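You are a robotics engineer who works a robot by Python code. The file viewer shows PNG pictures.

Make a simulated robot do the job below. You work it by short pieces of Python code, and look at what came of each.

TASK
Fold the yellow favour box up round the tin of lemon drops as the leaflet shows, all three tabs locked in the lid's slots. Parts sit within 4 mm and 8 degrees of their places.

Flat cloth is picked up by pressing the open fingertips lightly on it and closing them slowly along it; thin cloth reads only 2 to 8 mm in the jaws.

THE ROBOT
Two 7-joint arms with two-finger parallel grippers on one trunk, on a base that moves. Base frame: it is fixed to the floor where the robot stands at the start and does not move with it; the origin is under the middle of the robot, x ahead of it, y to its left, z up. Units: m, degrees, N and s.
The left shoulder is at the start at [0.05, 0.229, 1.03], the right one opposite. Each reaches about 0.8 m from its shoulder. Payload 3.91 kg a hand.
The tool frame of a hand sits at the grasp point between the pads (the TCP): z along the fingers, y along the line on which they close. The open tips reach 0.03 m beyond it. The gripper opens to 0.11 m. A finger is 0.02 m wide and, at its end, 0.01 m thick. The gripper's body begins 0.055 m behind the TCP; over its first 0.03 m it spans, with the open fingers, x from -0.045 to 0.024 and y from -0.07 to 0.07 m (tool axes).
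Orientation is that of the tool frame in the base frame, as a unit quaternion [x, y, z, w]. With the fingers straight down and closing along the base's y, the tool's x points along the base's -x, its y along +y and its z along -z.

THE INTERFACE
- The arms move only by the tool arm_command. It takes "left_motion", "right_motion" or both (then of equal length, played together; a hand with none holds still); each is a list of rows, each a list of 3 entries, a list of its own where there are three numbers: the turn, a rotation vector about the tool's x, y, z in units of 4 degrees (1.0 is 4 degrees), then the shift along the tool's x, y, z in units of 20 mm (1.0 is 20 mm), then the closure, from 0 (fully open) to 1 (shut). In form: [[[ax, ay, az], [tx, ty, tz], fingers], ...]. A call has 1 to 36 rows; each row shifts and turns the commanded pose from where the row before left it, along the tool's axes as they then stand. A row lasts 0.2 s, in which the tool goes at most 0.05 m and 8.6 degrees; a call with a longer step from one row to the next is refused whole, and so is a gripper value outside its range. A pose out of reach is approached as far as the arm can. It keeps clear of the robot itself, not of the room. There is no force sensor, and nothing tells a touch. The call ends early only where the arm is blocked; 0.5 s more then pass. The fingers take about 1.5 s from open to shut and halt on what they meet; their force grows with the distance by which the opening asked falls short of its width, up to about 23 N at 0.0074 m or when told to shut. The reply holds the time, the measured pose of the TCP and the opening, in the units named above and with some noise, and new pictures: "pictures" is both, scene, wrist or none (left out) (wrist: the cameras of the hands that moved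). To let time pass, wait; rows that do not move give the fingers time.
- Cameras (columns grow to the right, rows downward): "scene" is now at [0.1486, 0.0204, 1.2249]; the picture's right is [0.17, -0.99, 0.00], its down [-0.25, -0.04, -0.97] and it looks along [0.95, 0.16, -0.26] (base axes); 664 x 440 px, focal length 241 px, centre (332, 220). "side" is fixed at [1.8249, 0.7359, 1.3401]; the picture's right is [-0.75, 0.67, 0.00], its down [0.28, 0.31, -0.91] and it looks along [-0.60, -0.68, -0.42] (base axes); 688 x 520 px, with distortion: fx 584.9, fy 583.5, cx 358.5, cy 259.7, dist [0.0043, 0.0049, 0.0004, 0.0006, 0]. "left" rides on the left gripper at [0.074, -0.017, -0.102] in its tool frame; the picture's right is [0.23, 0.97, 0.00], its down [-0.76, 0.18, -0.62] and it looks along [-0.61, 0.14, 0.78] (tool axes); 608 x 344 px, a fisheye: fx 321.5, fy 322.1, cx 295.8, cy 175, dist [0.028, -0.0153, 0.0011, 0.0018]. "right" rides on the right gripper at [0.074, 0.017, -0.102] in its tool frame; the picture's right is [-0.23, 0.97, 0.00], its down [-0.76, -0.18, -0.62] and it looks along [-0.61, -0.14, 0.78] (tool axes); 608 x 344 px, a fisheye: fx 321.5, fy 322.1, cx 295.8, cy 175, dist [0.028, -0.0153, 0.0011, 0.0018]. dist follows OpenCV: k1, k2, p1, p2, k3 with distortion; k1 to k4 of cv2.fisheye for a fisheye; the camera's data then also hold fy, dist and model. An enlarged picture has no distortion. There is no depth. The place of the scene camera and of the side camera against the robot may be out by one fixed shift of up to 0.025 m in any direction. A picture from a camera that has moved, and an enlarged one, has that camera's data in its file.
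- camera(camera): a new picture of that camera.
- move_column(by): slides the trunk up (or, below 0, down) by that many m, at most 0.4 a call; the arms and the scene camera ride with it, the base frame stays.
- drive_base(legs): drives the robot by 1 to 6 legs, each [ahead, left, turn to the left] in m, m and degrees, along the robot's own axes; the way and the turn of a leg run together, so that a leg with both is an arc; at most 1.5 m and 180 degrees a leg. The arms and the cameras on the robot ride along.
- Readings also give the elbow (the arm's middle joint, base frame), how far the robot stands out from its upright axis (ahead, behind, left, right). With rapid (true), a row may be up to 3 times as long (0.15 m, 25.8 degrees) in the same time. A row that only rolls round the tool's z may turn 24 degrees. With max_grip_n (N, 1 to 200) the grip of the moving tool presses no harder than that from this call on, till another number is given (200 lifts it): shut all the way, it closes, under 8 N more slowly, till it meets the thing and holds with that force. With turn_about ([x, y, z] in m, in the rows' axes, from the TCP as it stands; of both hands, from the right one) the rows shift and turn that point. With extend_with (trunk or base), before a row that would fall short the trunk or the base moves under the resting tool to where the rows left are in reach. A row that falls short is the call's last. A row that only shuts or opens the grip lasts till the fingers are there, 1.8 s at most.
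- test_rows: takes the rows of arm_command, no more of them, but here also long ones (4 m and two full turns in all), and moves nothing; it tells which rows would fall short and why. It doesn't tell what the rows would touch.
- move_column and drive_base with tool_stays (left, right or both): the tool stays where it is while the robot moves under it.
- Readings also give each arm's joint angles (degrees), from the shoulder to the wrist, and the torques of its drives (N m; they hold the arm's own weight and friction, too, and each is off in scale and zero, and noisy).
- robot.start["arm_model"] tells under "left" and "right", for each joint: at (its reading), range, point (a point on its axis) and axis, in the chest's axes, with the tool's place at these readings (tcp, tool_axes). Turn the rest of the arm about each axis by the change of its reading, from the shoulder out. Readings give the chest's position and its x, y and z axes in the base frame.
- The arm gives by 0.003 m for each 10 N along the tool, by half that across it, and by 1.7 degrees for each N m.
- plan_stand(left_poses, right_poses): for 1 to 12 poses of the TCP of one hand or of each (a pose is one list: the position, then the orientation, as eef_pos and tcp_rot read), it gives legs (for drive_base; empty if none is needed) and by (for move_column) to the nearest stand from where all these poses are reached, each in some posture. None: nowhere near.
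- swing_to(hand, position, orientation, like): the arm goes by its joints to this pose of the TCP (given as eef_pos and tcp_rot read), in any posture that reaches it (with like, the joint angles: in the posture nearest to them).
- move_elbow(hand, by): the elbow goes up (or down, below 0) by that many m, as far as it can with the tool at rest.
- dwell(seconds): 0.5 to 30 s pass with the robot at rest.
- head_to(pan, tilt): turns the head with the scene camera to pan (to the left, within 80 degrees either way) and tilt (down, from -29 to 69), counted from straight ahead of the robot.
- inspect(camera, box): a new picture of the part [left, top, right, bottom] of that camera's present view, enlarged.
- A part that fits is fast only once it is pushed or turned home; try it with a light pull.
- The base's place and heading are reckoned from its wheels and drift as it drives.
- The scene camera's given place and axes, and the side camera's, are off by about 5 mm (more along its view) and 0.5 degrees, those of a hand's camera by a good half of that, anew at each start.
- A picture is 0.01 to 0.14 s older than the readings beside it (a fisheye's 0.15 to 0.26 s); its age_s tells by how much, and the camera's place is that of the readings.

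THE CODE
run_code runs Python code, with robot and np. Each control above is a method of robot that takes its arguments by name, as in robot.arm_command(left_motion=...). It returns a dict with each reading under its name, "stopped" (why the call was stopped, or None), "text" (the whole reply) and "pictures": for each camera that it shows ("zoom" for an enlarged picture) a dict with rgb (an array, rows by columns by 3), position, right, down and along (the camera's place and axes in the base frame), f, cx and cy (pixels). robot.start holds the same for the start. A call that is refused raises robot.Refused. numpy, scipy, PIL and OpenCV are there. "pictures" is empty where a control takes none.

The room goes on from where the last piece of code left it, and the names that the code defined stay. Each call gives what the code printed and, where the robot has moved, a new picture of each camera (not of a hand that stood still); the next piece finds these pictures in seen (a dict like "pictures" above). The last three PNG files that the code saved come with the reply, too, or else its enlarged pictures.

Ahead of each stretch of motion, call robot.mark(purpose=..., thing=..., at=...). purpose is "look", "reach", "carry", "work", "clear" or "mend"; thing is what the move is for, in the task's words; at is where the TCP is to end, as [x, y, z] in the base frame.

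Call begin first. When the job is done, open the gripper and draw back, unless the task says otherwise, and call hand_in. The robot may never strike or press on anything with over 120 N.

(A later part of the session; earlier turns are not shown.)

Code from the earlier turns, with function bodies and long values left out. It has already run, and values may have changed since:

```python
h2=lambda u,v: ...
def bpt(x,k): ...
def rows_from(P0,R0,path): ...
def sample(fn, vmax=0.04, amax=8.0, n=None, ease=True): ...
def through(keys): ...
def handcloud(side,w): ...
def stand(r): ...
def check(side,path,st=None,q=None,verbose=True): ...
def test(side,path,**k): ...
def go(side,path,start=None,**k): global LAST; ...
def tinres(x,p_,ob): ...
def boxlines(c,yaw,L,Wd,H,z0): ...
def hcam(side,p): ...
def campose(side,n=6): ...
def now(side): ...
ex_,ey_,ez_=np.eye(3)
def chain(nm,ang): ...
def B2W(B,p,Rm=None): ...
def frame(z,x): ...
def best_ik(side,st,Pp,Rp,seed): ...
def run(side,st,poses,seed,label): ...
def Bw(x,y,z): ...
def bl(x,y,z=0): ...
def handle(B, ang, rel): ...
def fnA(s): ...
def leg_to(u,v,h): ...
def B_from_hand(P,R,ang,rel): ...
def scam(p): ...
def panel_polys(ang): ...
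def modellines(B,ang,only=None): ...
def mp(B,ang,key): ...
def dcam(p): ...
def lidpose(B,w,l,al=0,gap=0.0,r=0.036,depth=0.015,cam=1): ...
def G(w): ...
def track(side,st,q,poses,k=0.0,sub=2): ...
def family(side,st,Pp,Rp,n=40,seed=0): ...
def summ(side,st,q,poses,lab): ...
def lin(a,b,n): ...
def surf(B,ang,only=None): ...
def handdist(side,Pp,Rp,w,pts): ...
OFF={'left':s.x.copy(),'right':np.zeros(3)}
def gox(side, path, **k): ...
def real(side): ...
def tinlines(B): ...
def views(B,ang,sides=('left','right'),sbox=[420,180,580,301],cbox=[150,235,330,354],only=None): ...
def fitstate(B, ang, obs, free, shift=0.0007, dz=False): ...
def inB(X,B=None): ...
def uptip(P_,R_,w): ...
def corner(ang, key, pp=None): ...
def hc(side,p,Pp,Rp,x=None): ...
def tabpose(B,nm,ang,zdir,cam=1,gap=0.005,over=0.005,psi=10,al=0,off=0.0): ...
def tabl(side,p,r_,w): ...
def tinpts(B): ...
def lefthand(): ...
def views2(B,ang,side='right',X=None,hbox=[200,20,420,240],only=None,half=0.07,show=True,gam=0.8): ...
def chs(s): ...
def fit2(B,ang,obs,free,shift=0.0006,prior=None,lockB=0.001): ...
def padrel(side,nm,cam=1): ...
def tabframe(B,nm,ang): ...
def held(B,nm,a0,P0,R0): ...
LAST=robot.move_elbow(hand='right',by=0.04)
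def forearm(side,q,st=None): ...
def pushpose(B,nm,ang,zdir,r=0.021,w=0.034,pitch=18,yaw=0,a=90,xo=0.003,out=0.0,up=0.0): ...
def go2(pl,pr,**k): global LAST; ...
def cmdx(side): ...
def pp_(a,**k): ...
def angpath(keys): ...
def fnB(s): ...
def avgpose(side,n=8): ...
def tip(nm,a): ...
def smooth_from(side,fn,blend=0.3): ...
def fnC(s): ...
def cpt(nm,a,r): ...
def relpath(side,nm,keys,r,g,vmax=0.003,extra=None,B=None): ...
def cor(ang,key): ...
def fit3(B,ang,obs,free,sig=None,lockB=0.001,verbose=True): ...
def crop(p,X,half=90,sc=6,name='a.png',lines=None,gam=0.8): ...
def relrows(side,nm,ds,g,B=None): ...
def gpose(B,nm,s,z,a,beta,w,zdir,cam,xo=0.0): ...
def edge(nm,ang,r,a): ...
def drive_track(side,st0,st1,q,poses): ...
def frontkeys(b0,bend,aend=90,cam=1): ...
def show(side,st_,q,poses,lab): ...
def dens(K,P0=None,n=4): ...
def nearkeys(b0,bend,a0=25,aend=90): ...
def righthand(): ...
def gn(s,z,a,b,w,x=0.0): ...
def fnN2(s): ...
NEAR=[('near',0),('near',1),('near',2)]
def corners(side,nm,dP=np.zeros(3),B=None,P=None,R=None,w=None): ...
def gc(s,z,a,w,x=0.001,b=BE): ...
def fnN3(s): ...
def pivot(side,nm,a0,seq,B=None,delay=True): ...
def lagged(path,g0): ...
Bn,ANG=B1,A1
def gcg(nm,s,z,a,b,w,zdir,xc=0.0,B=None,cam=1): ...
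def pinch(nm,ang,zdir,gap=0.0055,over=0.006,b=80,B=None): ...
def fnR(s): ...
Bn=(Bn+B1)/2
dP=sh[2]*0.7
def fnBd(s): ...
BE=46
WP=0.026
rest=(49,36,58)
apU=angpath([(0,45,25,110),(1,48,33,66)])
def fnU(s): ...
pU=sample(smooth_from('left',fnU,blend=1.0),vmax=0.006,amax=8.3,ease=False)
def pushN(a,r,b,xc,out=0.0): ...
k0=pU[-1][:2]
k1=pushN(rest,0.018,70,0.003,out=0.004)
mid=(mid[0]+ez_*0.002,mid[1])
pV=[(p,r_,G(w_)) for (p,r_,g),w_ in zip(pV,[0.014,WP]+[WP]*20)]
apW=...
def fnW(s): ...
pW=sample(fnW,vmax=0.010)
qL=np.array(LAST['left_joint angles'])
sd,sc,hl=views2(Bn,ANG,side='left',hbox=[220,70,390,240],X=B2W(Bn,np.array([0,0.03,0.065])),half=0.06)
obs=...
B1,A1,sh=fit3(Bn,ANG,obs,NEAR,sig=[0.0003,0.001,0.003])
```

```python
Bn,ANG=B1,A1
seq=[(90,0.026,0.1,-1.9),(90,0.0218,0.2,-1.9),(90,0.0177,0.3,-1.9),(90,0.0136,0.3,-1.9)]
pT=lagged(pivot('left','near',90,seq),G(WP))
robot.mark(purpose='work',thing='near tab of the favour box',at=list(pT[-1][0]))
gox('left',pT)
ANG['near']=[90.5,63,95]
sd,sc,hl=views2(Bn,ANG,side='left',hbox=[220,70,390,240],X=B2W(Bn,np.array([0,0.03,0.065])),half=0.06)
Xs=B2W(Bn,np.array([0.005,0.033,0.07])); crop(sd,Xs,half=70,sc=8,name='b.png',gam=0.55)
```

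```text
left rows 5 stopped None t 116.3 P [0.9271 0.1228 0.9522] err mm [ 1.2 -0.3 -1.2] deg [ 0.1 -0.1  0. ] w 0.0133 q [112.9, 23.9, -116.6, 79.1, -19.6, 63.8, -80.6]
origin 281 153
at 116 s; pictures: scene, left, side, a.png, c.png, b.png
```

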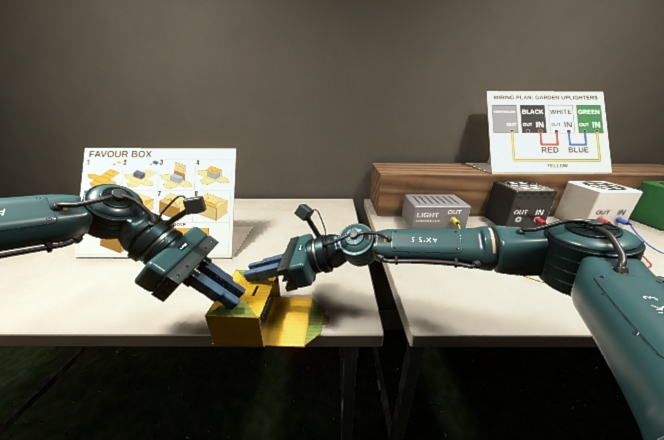

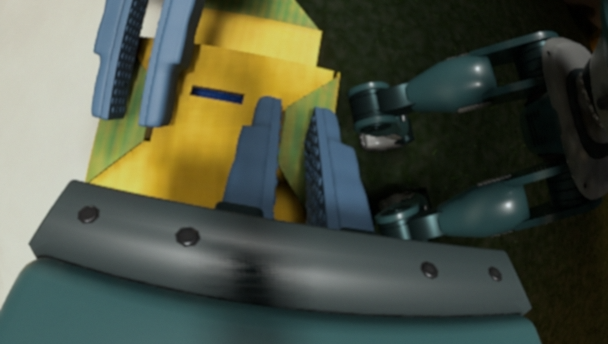

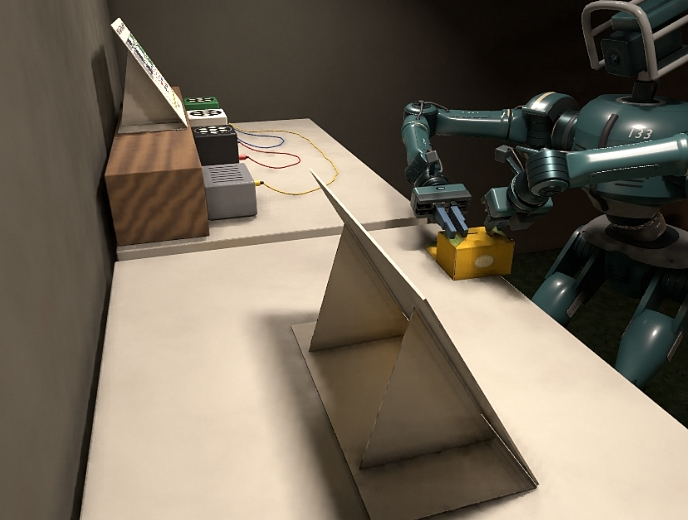

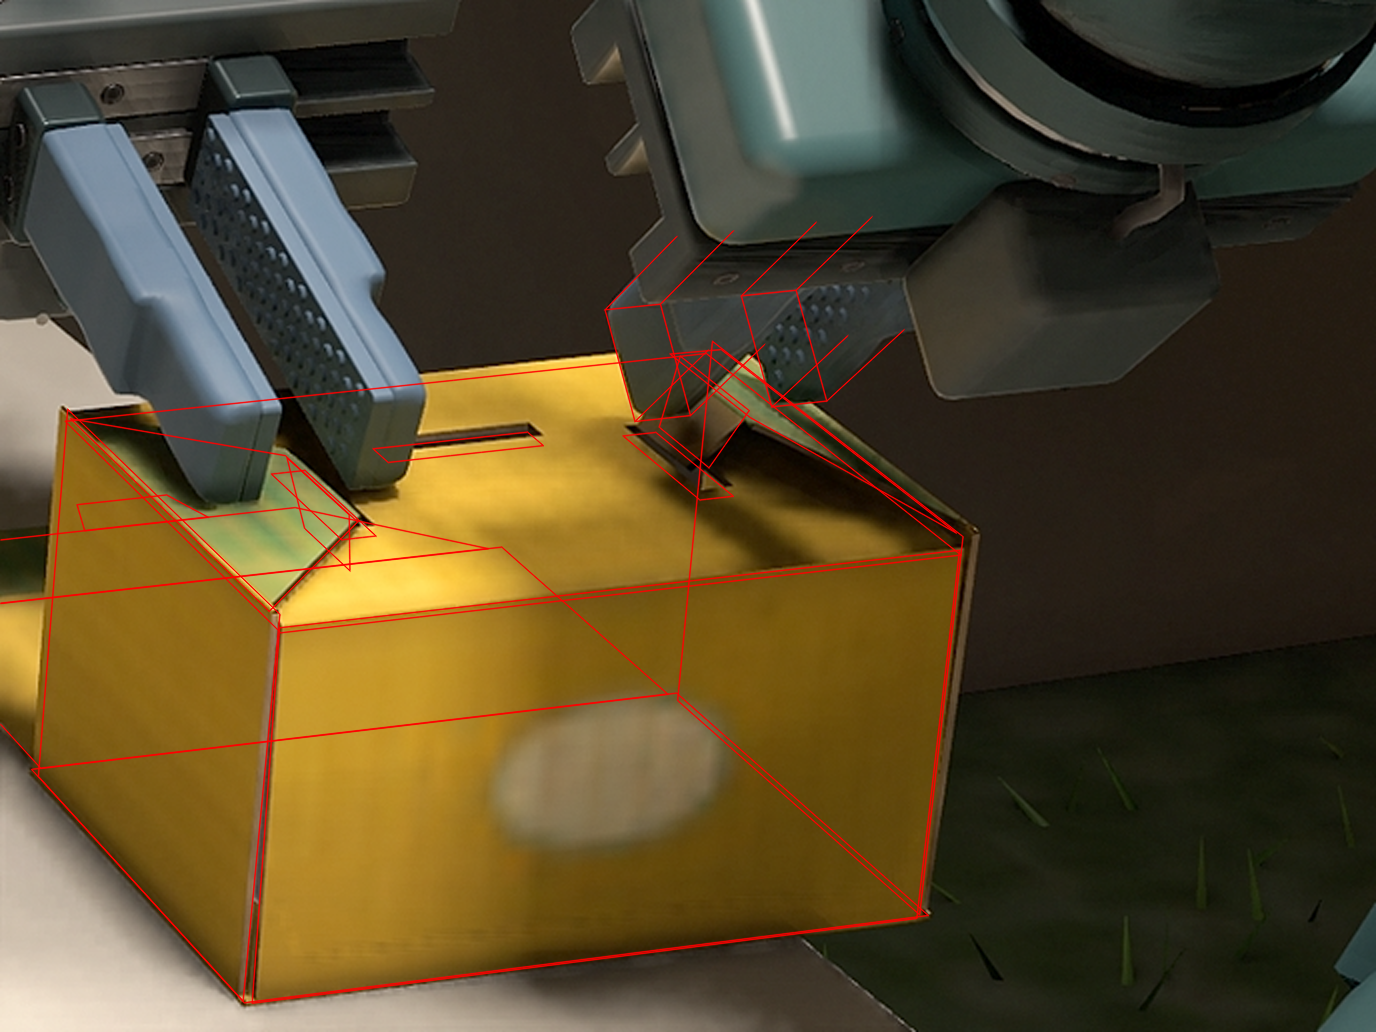

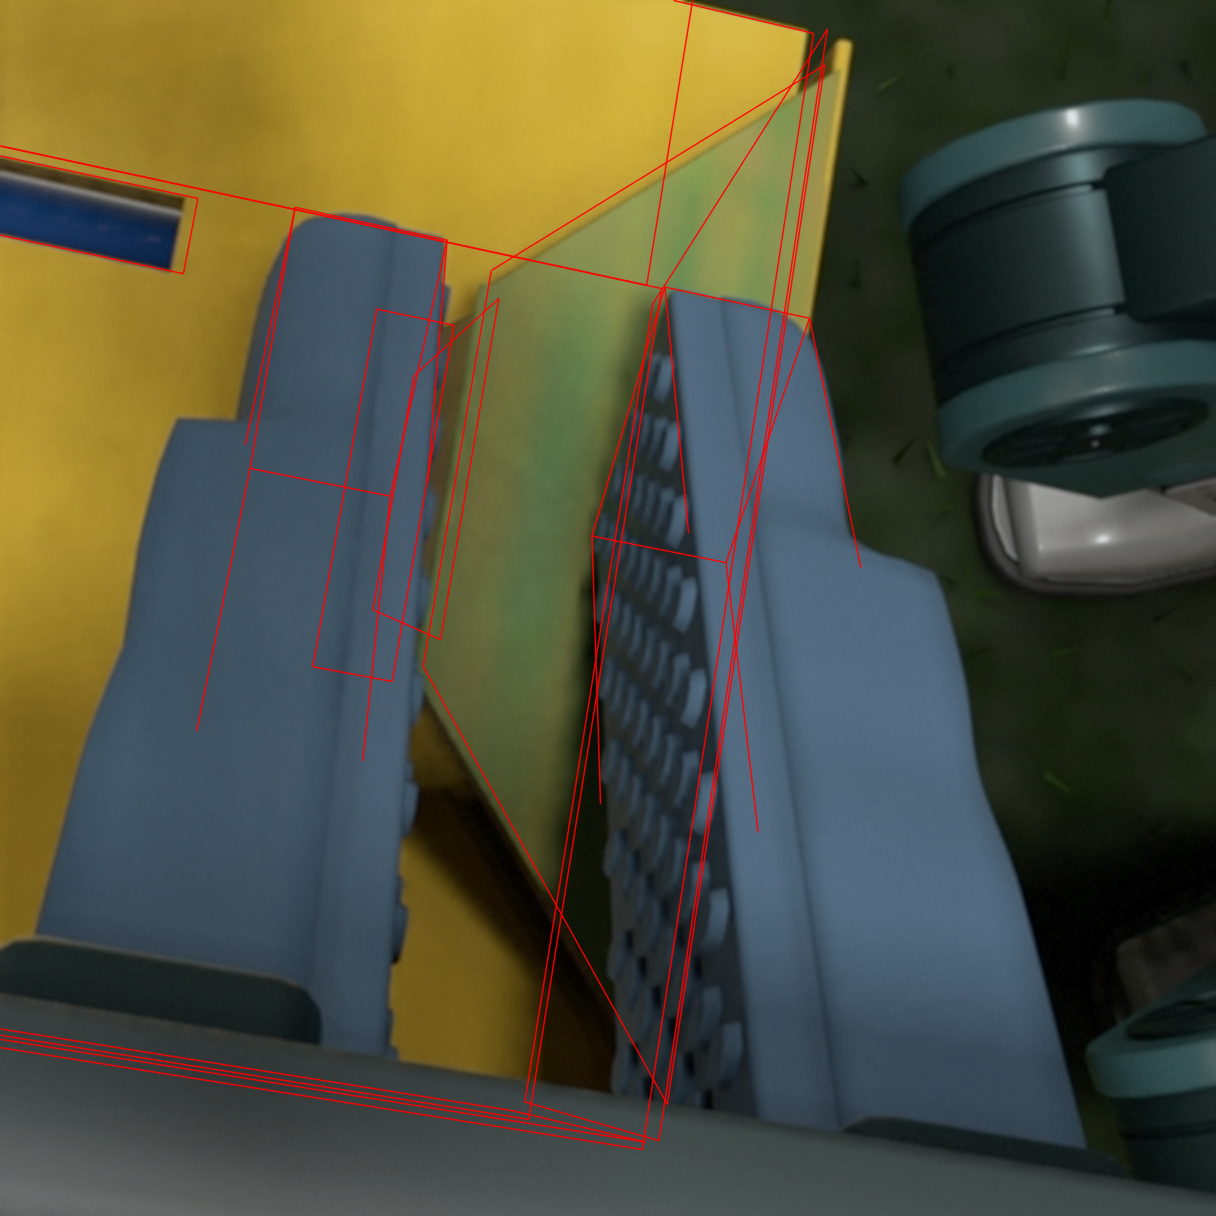

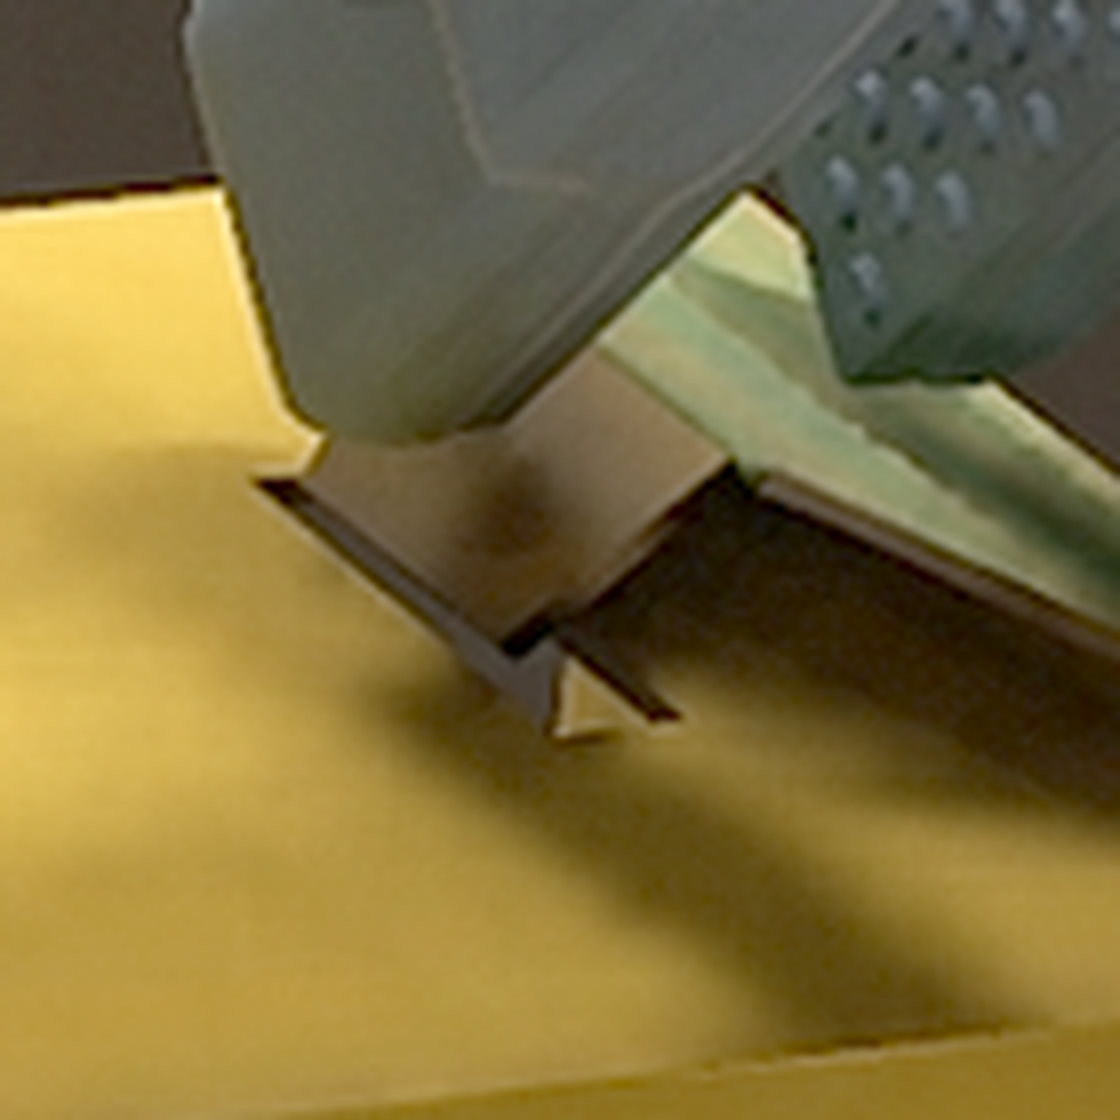

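```python
obs=[(sd,{('near2',2,'o'):(686.3,468),('near2',1,'o'):(636.5,426),('near1',2,'m'):(752,427.8),('near0',2,'m'):(976,532),('base',1):(245,1003),('base',0):(928,916),('back1',3,'o'):(281,627),('far0',2,'m'):(62,409),('base',2):(29,771),('sn',1):(625.8,426),('sn',3):(732.5,485.5),('sn',0):(700.3,491)}),
(hl,{('near1',1,'o'):(482,285),('near0',1,'m'):(844,42),('back1',1,'o'):(807,32),('sF',2):(186,199),('sF',3):(172,271)})]
B1,A1,sh=fit3(Bn,ANG,obs,NEAR,sig=[0.0003,0.003])
print(corners('left','near',sh[1],B1), corners('left','near',B=B1))
print(np.array(chain('near',A1['near'])[0])*1000)
```

```text
B [ 0.9549  0.0946  0.8492 63.2542] {'back': [90.7, 89.1], 'front': [0.0, 0.0, 0.0], 'near': [89.3, 70.6, 68.1], 'far': [90.9, 86.5, 80.0]} maxres 2.0 shift(box) [[0.0, -0.0, -0.2], [-0.3, 0.7, 0.2]]
[array([ 1.4, 46.5, 74.8]), array([ 1.4, 33.2, 74.9])] [array([ 1.7, 45.8, 74.6]), array([ 1.7, 32.5, 74.7])]
[[ 0.     60.7    -0.6   ]
 [ 0.     61.5815 67.2943]
 [ 0.     36.2274 76.577 ]
 [ 0.     28.3276 67.8116]]
at 116 s; pictures: none, as the robot has not moved
```

```python
Bn,ANG=B1,A1
pF=relrows('left','near',[(1.5,0),(2.5,-0.1),(2.5,-1.2),(2.2,-2.6)],G(0.0136))
gox('left',pF)
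ANG['near']=[88.5,80,65]
sd,sc,hl=views2(Bn,ANG,side='left',hbox=[220,70,390,240],X=B2W(Bn,np.array([0,0.03,0.065])),half=0.06,show=False)
crop(sd,Xs,half=70,sc=8,name='b.png',gam=0.55)
```

```text
left rows 4 stopped None t 117.3 P [0.9239 0.1238 0.9503] err mm [-1.2  0.   0.7] deg [0. 0. 0.] w 0.0134 q [112.8, 24.2, -116.6, 80.0, -19.8, 63.1, -80.4]
origin 281 150
at 117 s; pictures: scene, side, a.png, c.png, b.png
```

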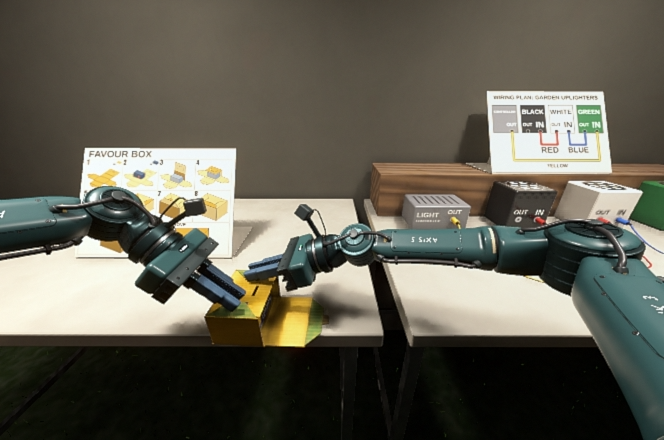

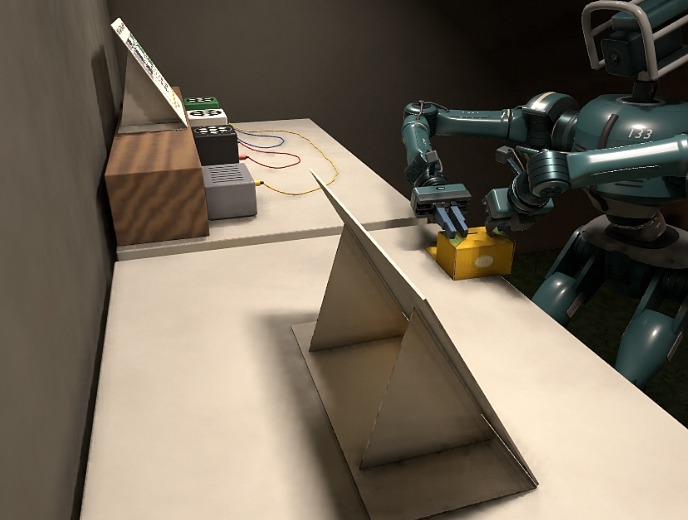

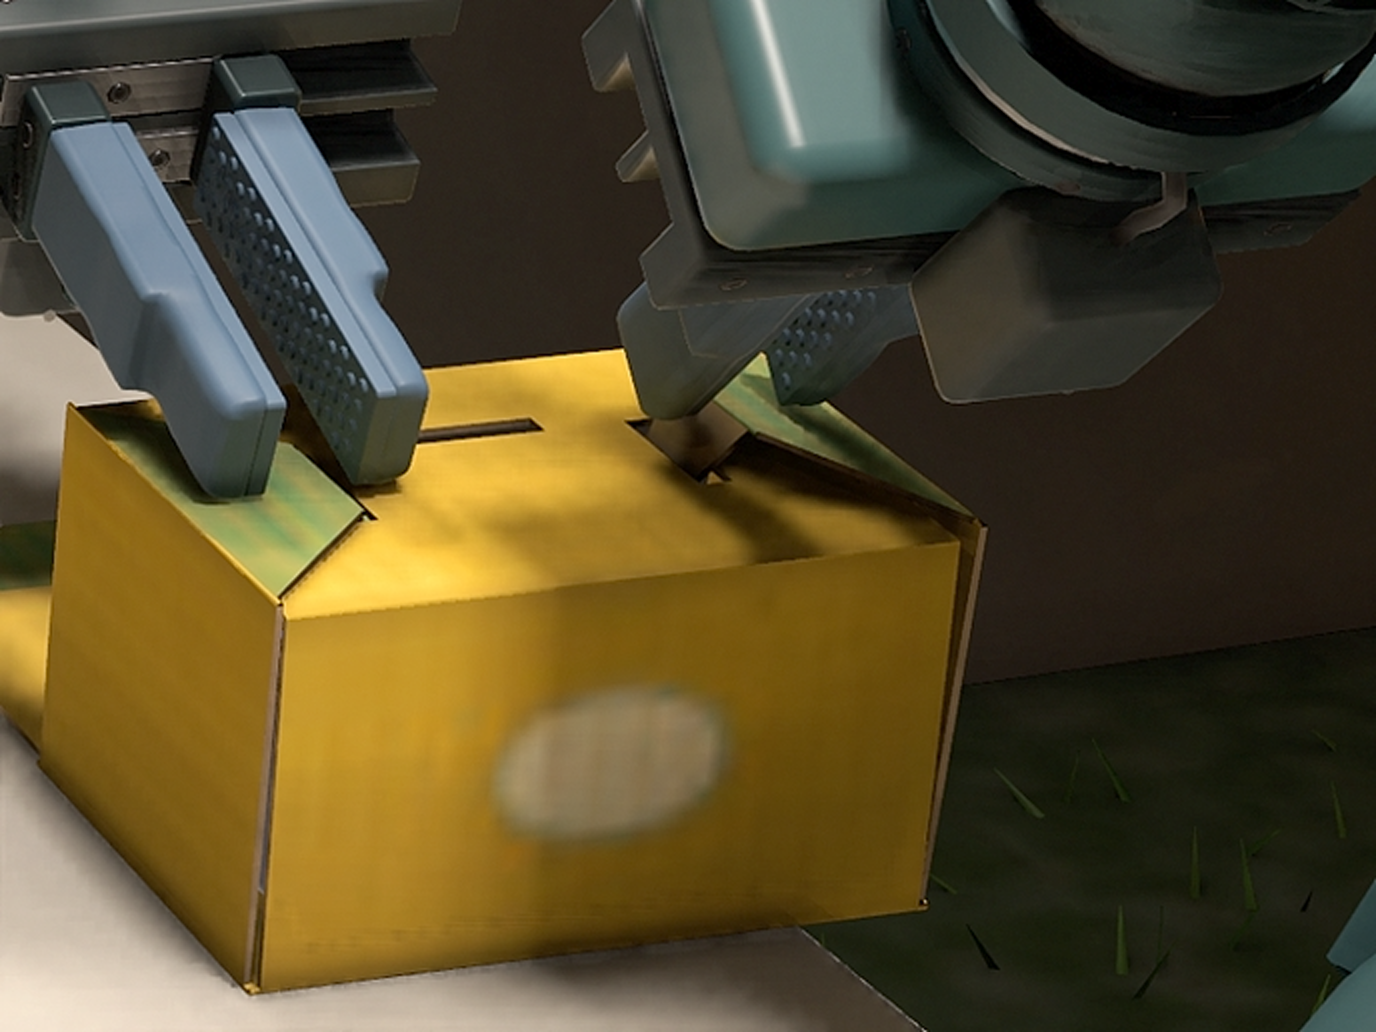

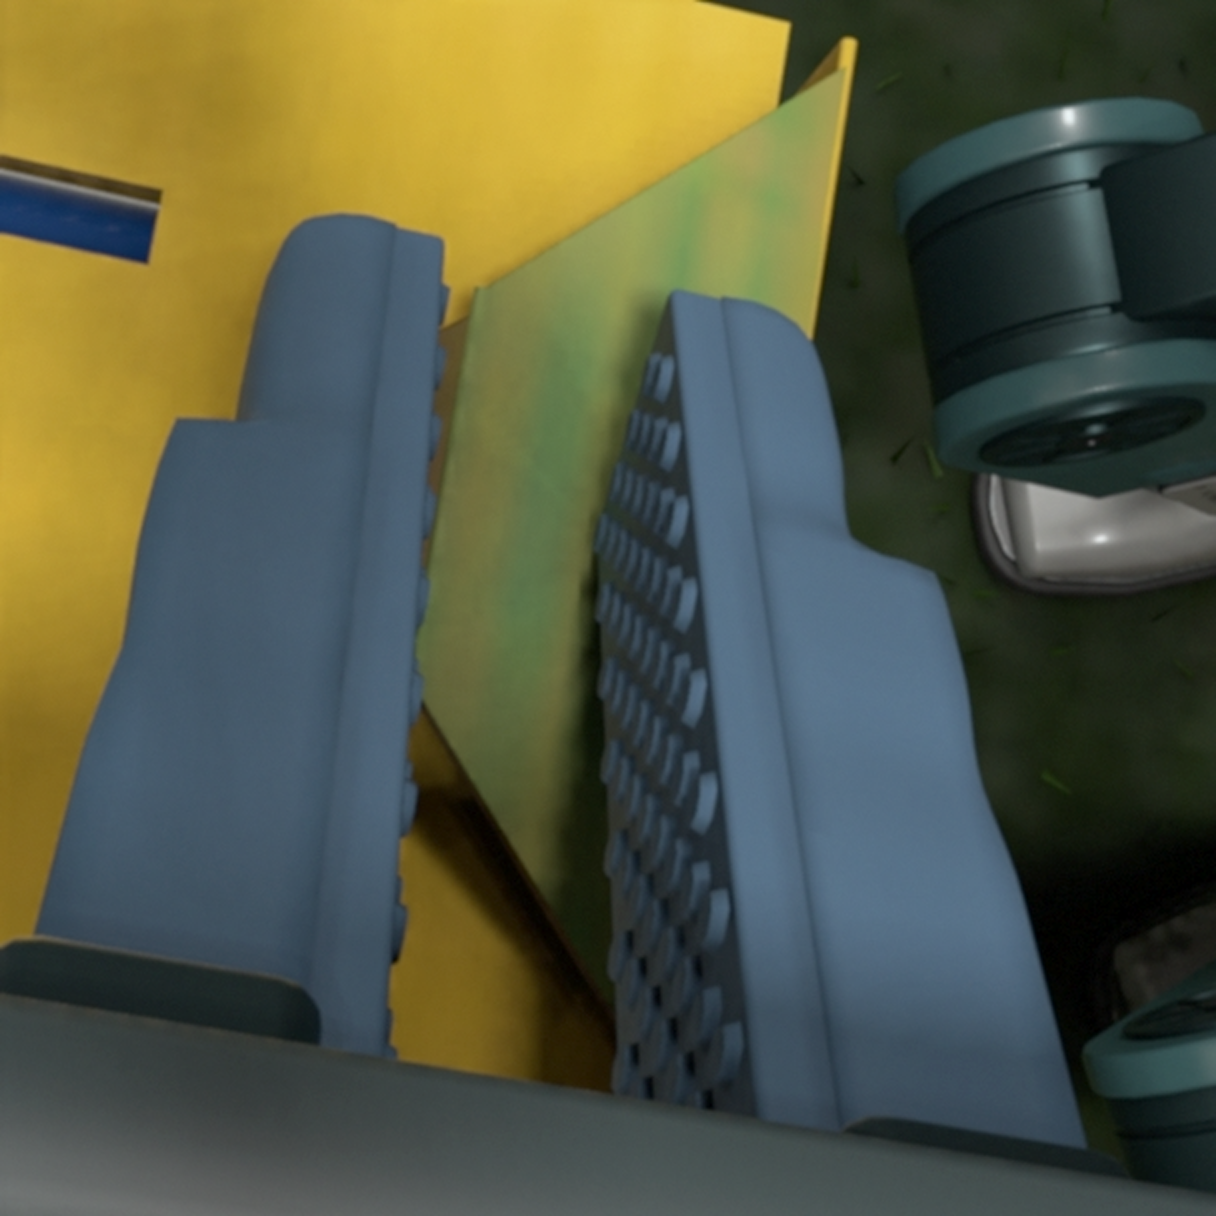

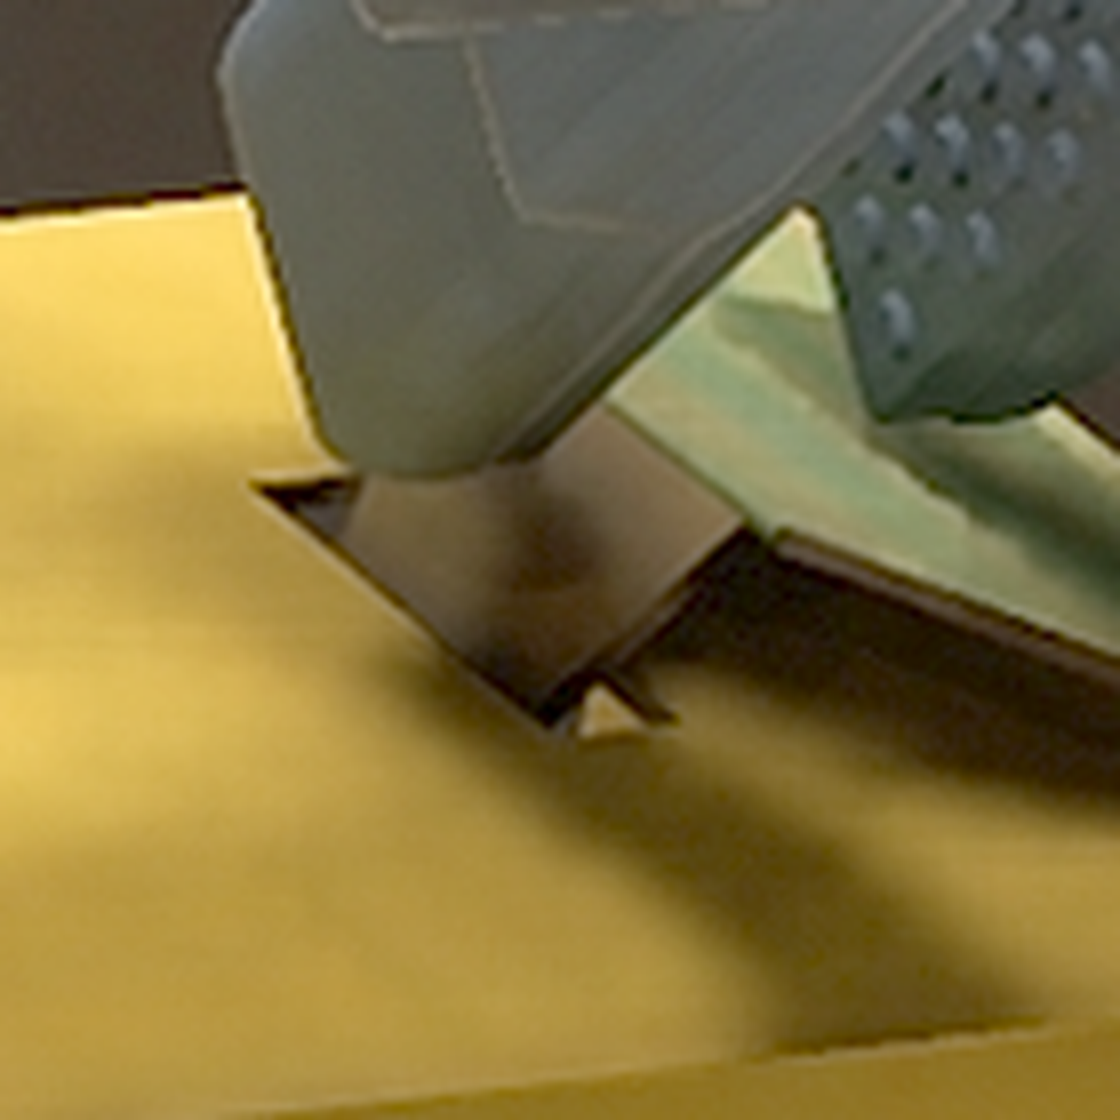

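```python
pG=relrows('left','near',[(-0.9,-1.3),(-2.1,-2.7),(-3.2,-4.0),(-3.8,-5.4),(-3.8,-5.4)],G(0.0136))
t0=LAST['left_joint torques']
gox('left',pG); print(t0,LAST['left_joint torques'])
ANG['near']=[90.5,88,65]
sd,sc,hl=views2(Bn,ANG,side='left',hbox=[220,70,390,240],X=B2W(Bn,np.array([0,0.03,0.065])),half=0.06,show=False)
crop(sd,Xs,half=70,sc=8,name='b.png',gam=0.55)
```

```text
left rows 5 stopped None t 118.4 P [0.9258 0.1215 0.9465] err mm [-1.5 -0.6  1.6] deg [-0.3  0.   0.1] w 0.0133 q [112.0, 23.6, -116.5, 78.8, -19.8, 63.4, -81.0]
[13.02, -1.7, 5.33, -1.84, 0.43, -0.19, -0.1] [11.58, -1.0, 3.73, -2.38, -0.11, -0.05, -0.21]
origin 281 150
at 118 s; pictures: scene, left, side, a.png, c.png, b.png
```

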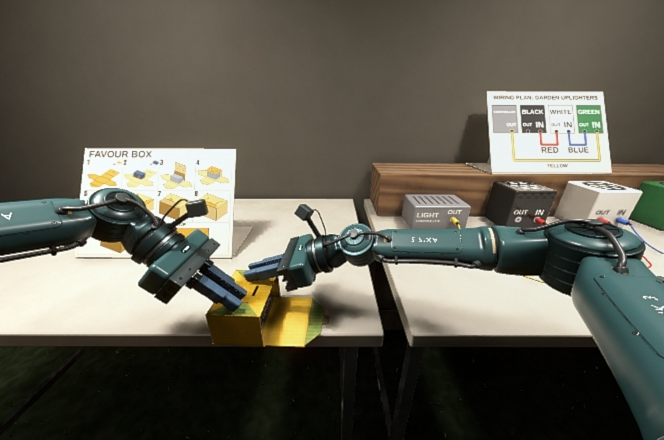

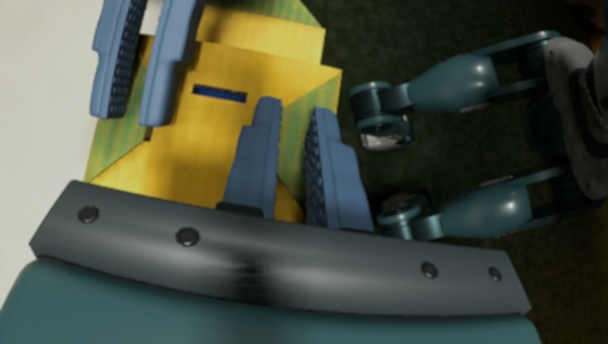

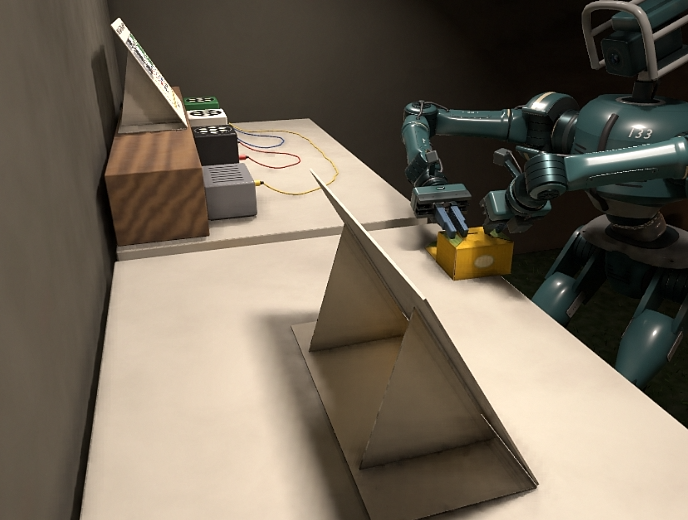

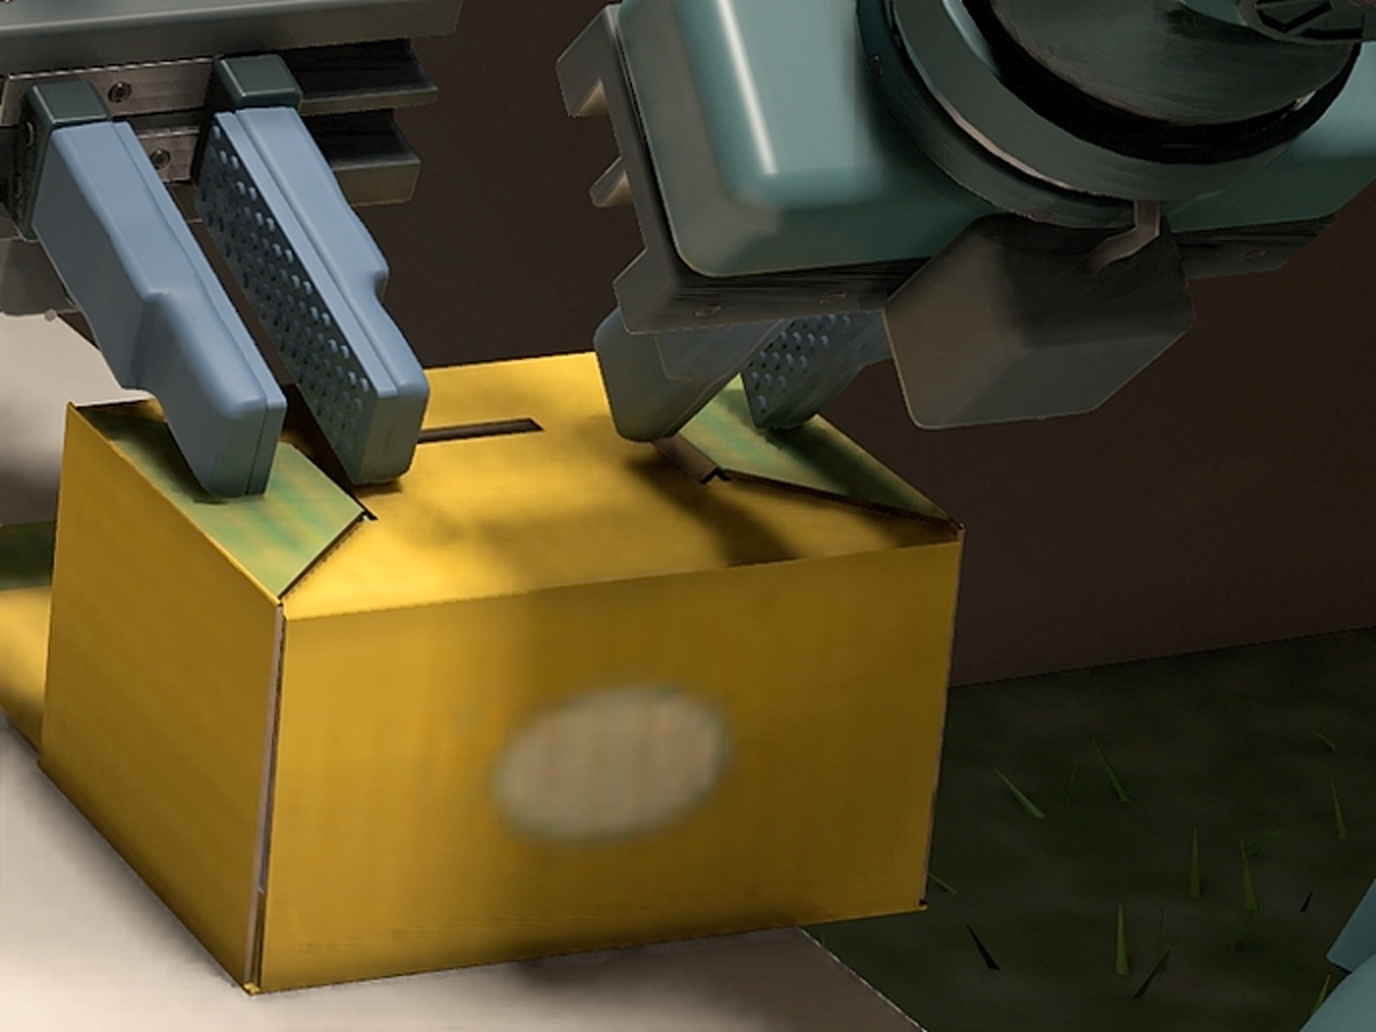

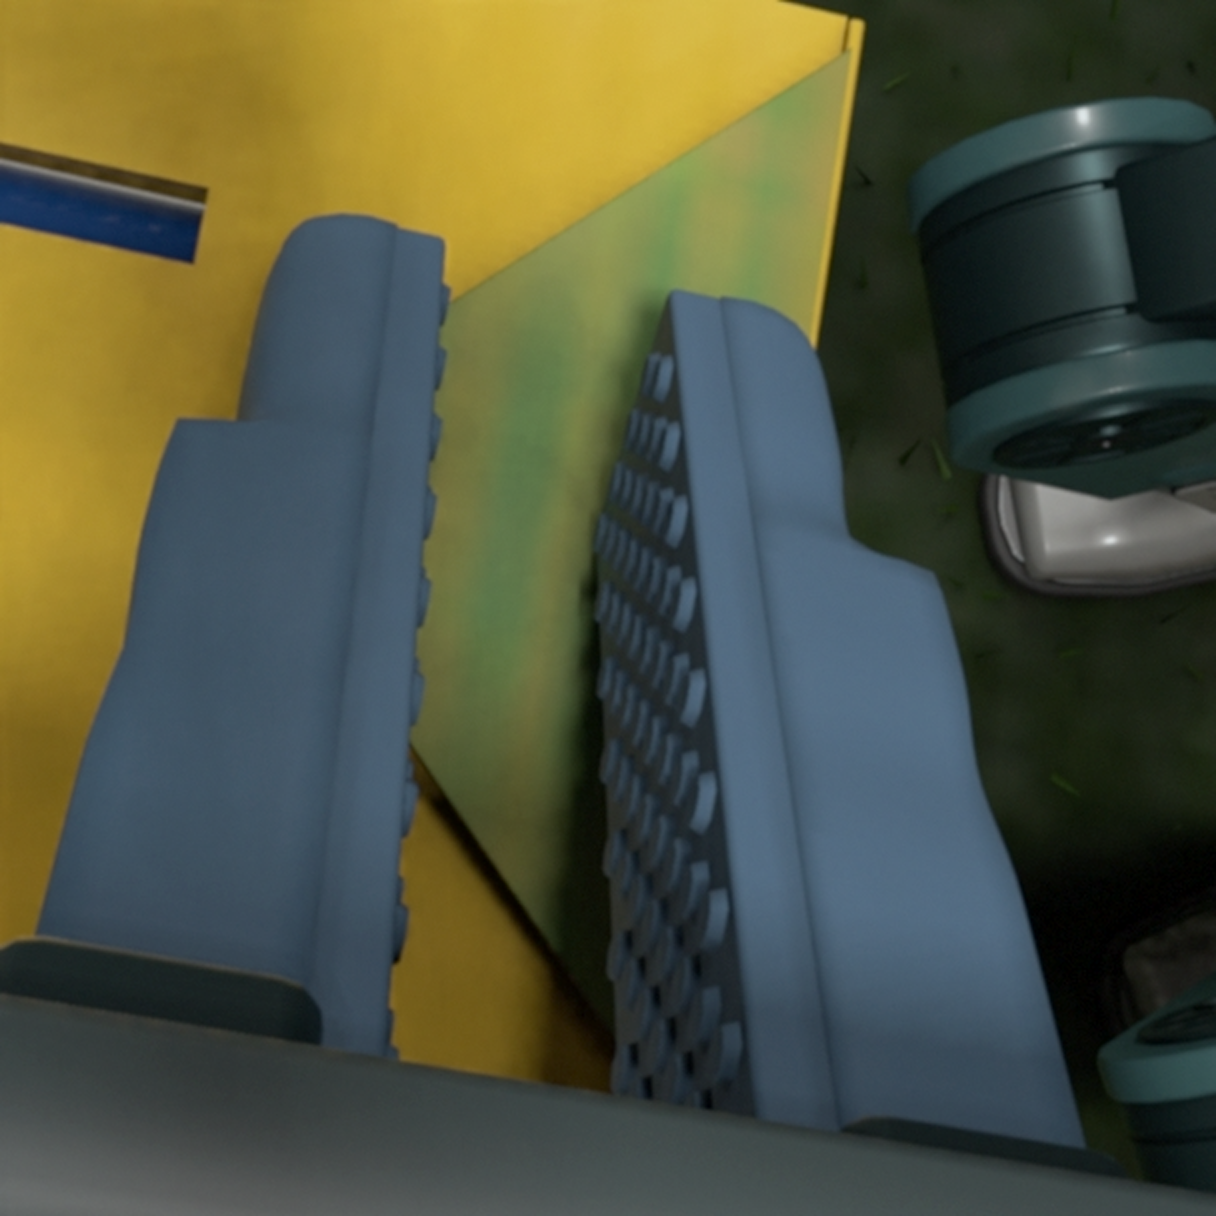

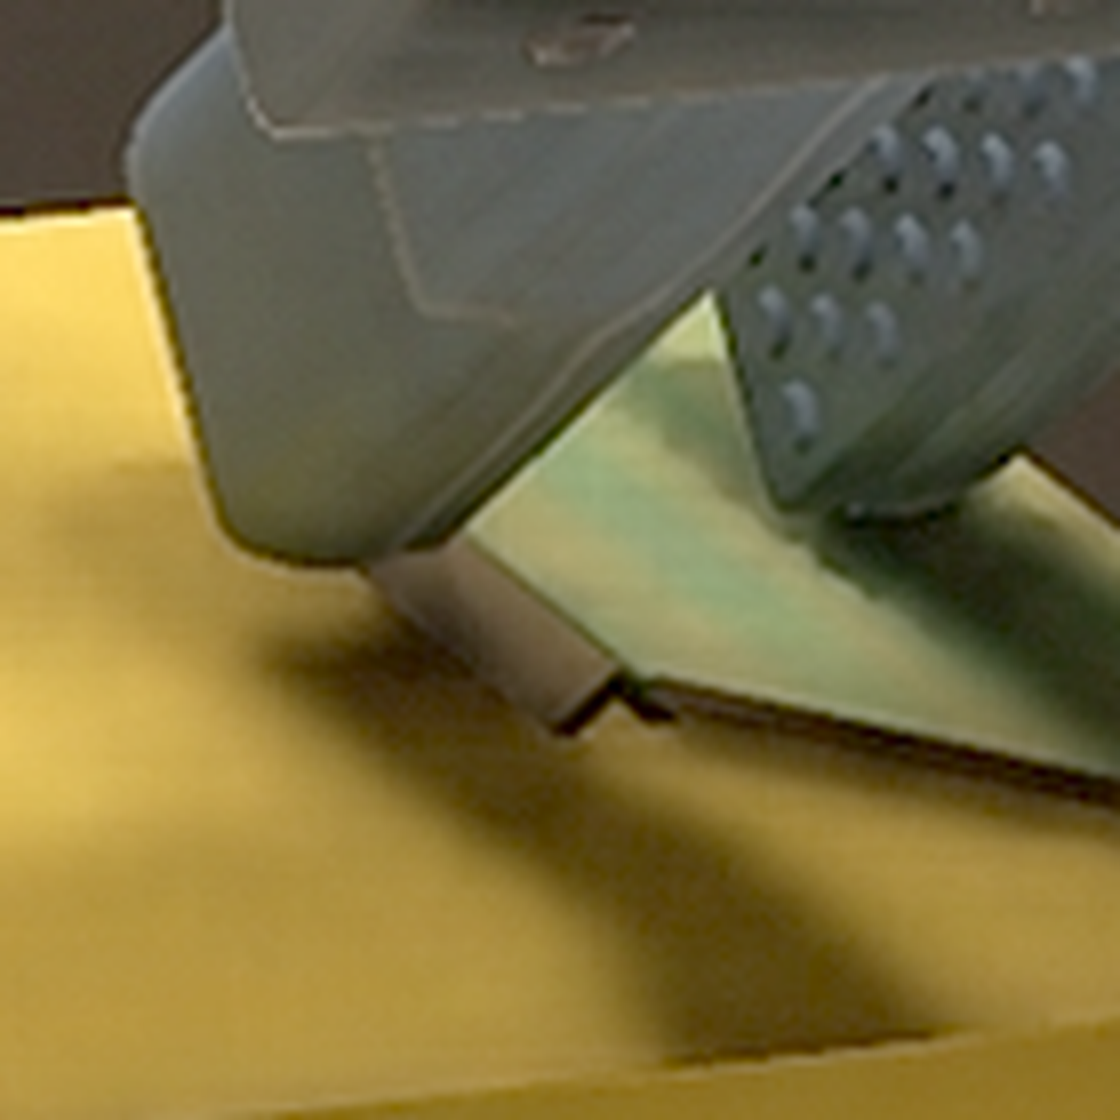

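```python
st=stand(LAST); qL=np.array(LAST['left_joint angles']); qR=np.array(LAST['right_joint angles'])
PL,RL=real('left'); PR,RR=real('right')
zd=-ey_
def fkeys(b=78,be=68):
    K=[gcg('front',0.105,-0.004,8,b,0.026,zd,-0.080),gcg('front',0.105,-0.004,8,b,0.026,zd,-0.045)]
    c=chain('front',(25,0,0))[0]; K.append(gcg('front',0.100,0.026,25,b,0.026,zd,-0.045))
    K+=[pinch('front',a,zd,b=b) for a in [(55,5,0),(40,0,60),(28,0,110),(28,0,62)]]
    for a,bb in [((25,2,60),b),((60,10,60),(b+be)/2),((90,15,60),be),((90,62,60),be),((90,90,60),be)]:
        e=edge('front',(a[0],a[1],90),0.016,90); K.append(gcg('front',e[0],e[1],90,bb,0.02,zd,0))
    return K
hold=gcg('near',0.030,0.066,90,46,0.0134,-ex_,-0.022)
print(st)
for du,dv,dh in [(-0.12,0,0),(-0.15,0,-10),(-0.15,0.08,-10),(-0.15,0.15,-20),(-0.2,0.1,-20),(-0.2,0.0,-20),(-0.12,0.15,-10),(-0.18,0.2,-20)]:
    st1=(st[0]+du,st[1]+dv,st[2]+dh,st[3]); print('STAND',du,dv,dh)
    qL1=drive_track('left',st,st1,qL,[(PL,RL)]*8); t=track('left',st1,qL1,[hold]); print('  L',t[0][0].round(),np.round(t[0][1],4) if np.isscalar(t[0][1]) else '')
    K=fkeys()
    qR1=drive_track('right',st,st1,qR,[(PR+ez_*0.02,RR)]*8)
    Q=show('right',st1,qR1,dens([(PR+ez_*0.03,RR),gcg('front',0.12,0.06,40,50,0.026,zd,-0.075)]+K,n=5),'  R')
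    print('    ',Q[[9,14,24,34,44]].round().astype(int).tolist())
```

```text
(np.float64(-0.44684913941405713), np.float64(0.09242608070905063), 20.25, np.float64(1.0328))
STAND -0.12 0 0
  L [  96.   -7. -114.   10.  -18.   94.  -93.] 0.0223
  R margin [51, 28, 5, 9, 118, 6, 86] min|j6| 7.0 maxstep 24.0 fore 114.0 end [112, 8, -122, 94, 45, -85, -62]
     [[86, 28, -122, 124, -12, -109, 20], [88, 31, -122, 119, -11, -102, 21], [111, 27, -125, 115, 20, -90, -29], [117, 5, -142, 105, 42, -94, -86], [112, 20, -134, 113, 27, -93, -48]]
STAND -0.15 0 -10
  L [  95.    0. -116.    5.  -18.   98.  -94.] 0.0107
  R margin [53, 16, 5, 23, 116, 19, 81] min|j6| 4.0 maxstep 25.0 fore 114.0 end [110, -5, -122, 77, 47, -74, -69]
     [[86, 20, -118, 112, -11, -96, 18], [86, 21, -118, 106, -11, -89, 19], [109, 15, -122, 100, 21, -78, -32], [115, -7, -142, 90, 43, -82, -91], [110, 7, -132, 98, 28, -81, -51]]
STAND -0.15 0.08 -10
  L [  96.   -5. -116.    9.  -17.   91.  -89.] 0.0038
  R margin [46, 27, 1, 16, 121, 23, 86] min|j6| 10.0 maxstep 23.0 fore 114.0 end [114, 8, -125, 93, 42, -74, -64]
     [[86, 36, -121, 121, -19, -92, 18], [87, 36, -120, 115, -18, -85, 19], [111, 29, -126, 110, 15, -76, -32], [119, 4, -146, 102, 35, -83, -86], [113, 20, -136, 109, 20, -80, -49]]
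STAND -0.15 0.15 -20
  L [ 105.   15. -118.   46.  -18.   69.  -78.] 0.0
  R margin [3, 0, 0, 0, 0, 0, 0] min|j6| 13.0 maxstep 69.0 fore 95.0 end [157, -23, -147, 98, -135, 14, -172]
     [[89, -23, -71, 2, -6, 115, -149], [131, -3, -71, 30, -13, 115, -170], [131, 4, -147, 108, -164, 57, -172], [167, -23, -147, 113, -157, 20, -172], [139, -19, -147, 114, -154, 52, -172]]
STAND -0.2 0.1 -20
  L [  96.    4. -117.    9.  -17.   89.  -87.] 0.0129
  R margin [48, 17, 0, 19, 118, 41, 81] min|j6| 5.0 maxstep 41.0 fore 114.0 end [111, -4, -126, 72, 45, -58, -72]
     [[85, 27, -116, 105, -19, -74, 19], [86, 25, -116, 98, -18, -68, 20], [110, 15, -127, 90, 16, -59, -30], [114, -6, -147, 82, 35, -67, -91], [109, 9, -134, 89, 20, -64, -53]]
STAND -0.2 0.0 -20
  L [  96.   12. -117.    8.  -17.   95.  -94.] 0.0184
  R margin [40, 0, 0, 0, 0, 0, 0] min|j6| 37.0 maxstep 69.0 fore 113.0 end [115, -23, -147, 49, -102, 46, -172]
     [[112, -23, -74, 2, -11, 115, -129], [113, -17, -147, 89, -160, 68, -122], [126, -23, -147, 78, -136, 44, -172], [112, -23, -147, 52, -106, 65, -172], [126, -23, -147, 74, -116, 43, -172]]
STAND -0.12 0.15 -10
  L [ 103.    2. -116.   39.  -17.   72.  -79.] 0.0
  R margin [33, 42, 0, 7, 127, 24, 86] min|j6| 5.0 maxstep 25.0 fore 114.0 end [116, 22, -125, 110, 36, -79, -62]
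     [[89, 49, -129, 132, -28, -91, 20], [90, 49, -128, 126, -26, -84, 22], [117, 41, -133, 123, 9, -75, -30], [120, 19, -147, 116, 24, -89, -86], [113, 36, -138, 121, 10, -83, -53]]
STAND -0.18 0.2 -20
  L [  96.   -5. -117.   10.  -17.   83.  -81.] 0.0015
  R margin [41, 35, 0, 27, 128, 45, 83] min|j6| 4.0 maxstep 29.0 fore 114.0 end [114, 14, -126, 92, 35, -60, -69]
     [[86, 46, -119, 115, -28, -67, 21], [86, 44, -117, 108, -27, -62, 23], [113, 32, -131, 102, 7, -56, -30], [116, 12, -147, 97, 20, -70, -89], [109, 29, -133, 102, 8, -63, -56]]
at 118 s; pictures: none, as the robot has not moved
```

```python
pI=relrows('left','near',[(0,2.5),(0,5.5)],G(0.0136))
robot.mark(purpose='clear',thing='near side flap of the favour box',at=list(pI[-1][0]))
gox('left',pI); print(LAST['left_joint torques'])
sd,sc,hl=views2(Bn,ANG,side='left',hbox=[220,70,390,240],X=B2W(Bn,np.array([0,0.03,0.065])),half=0.06,show=False)
crop(sd,Xs,half=70,sc=8,name='b.png',gam=0.55)
```

```text
left rows 2 stopped None t 119.1 P [0.9274 0.1207 0.9503] err mm [ 1.6 -0.8 -1.7] deg [ 0.3 -0.  -0.1] w 0.0132 q [112.3, 23.6, -116.3, 78.7, -19.9, 63.8, -80.5]
[14.22, -0.7, 5.4, -2.85, 0.57, -0.07, -0.09]
origin 281 150
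at 119 s; pictures: scene, left, side, a.png, c.png, b.png
```

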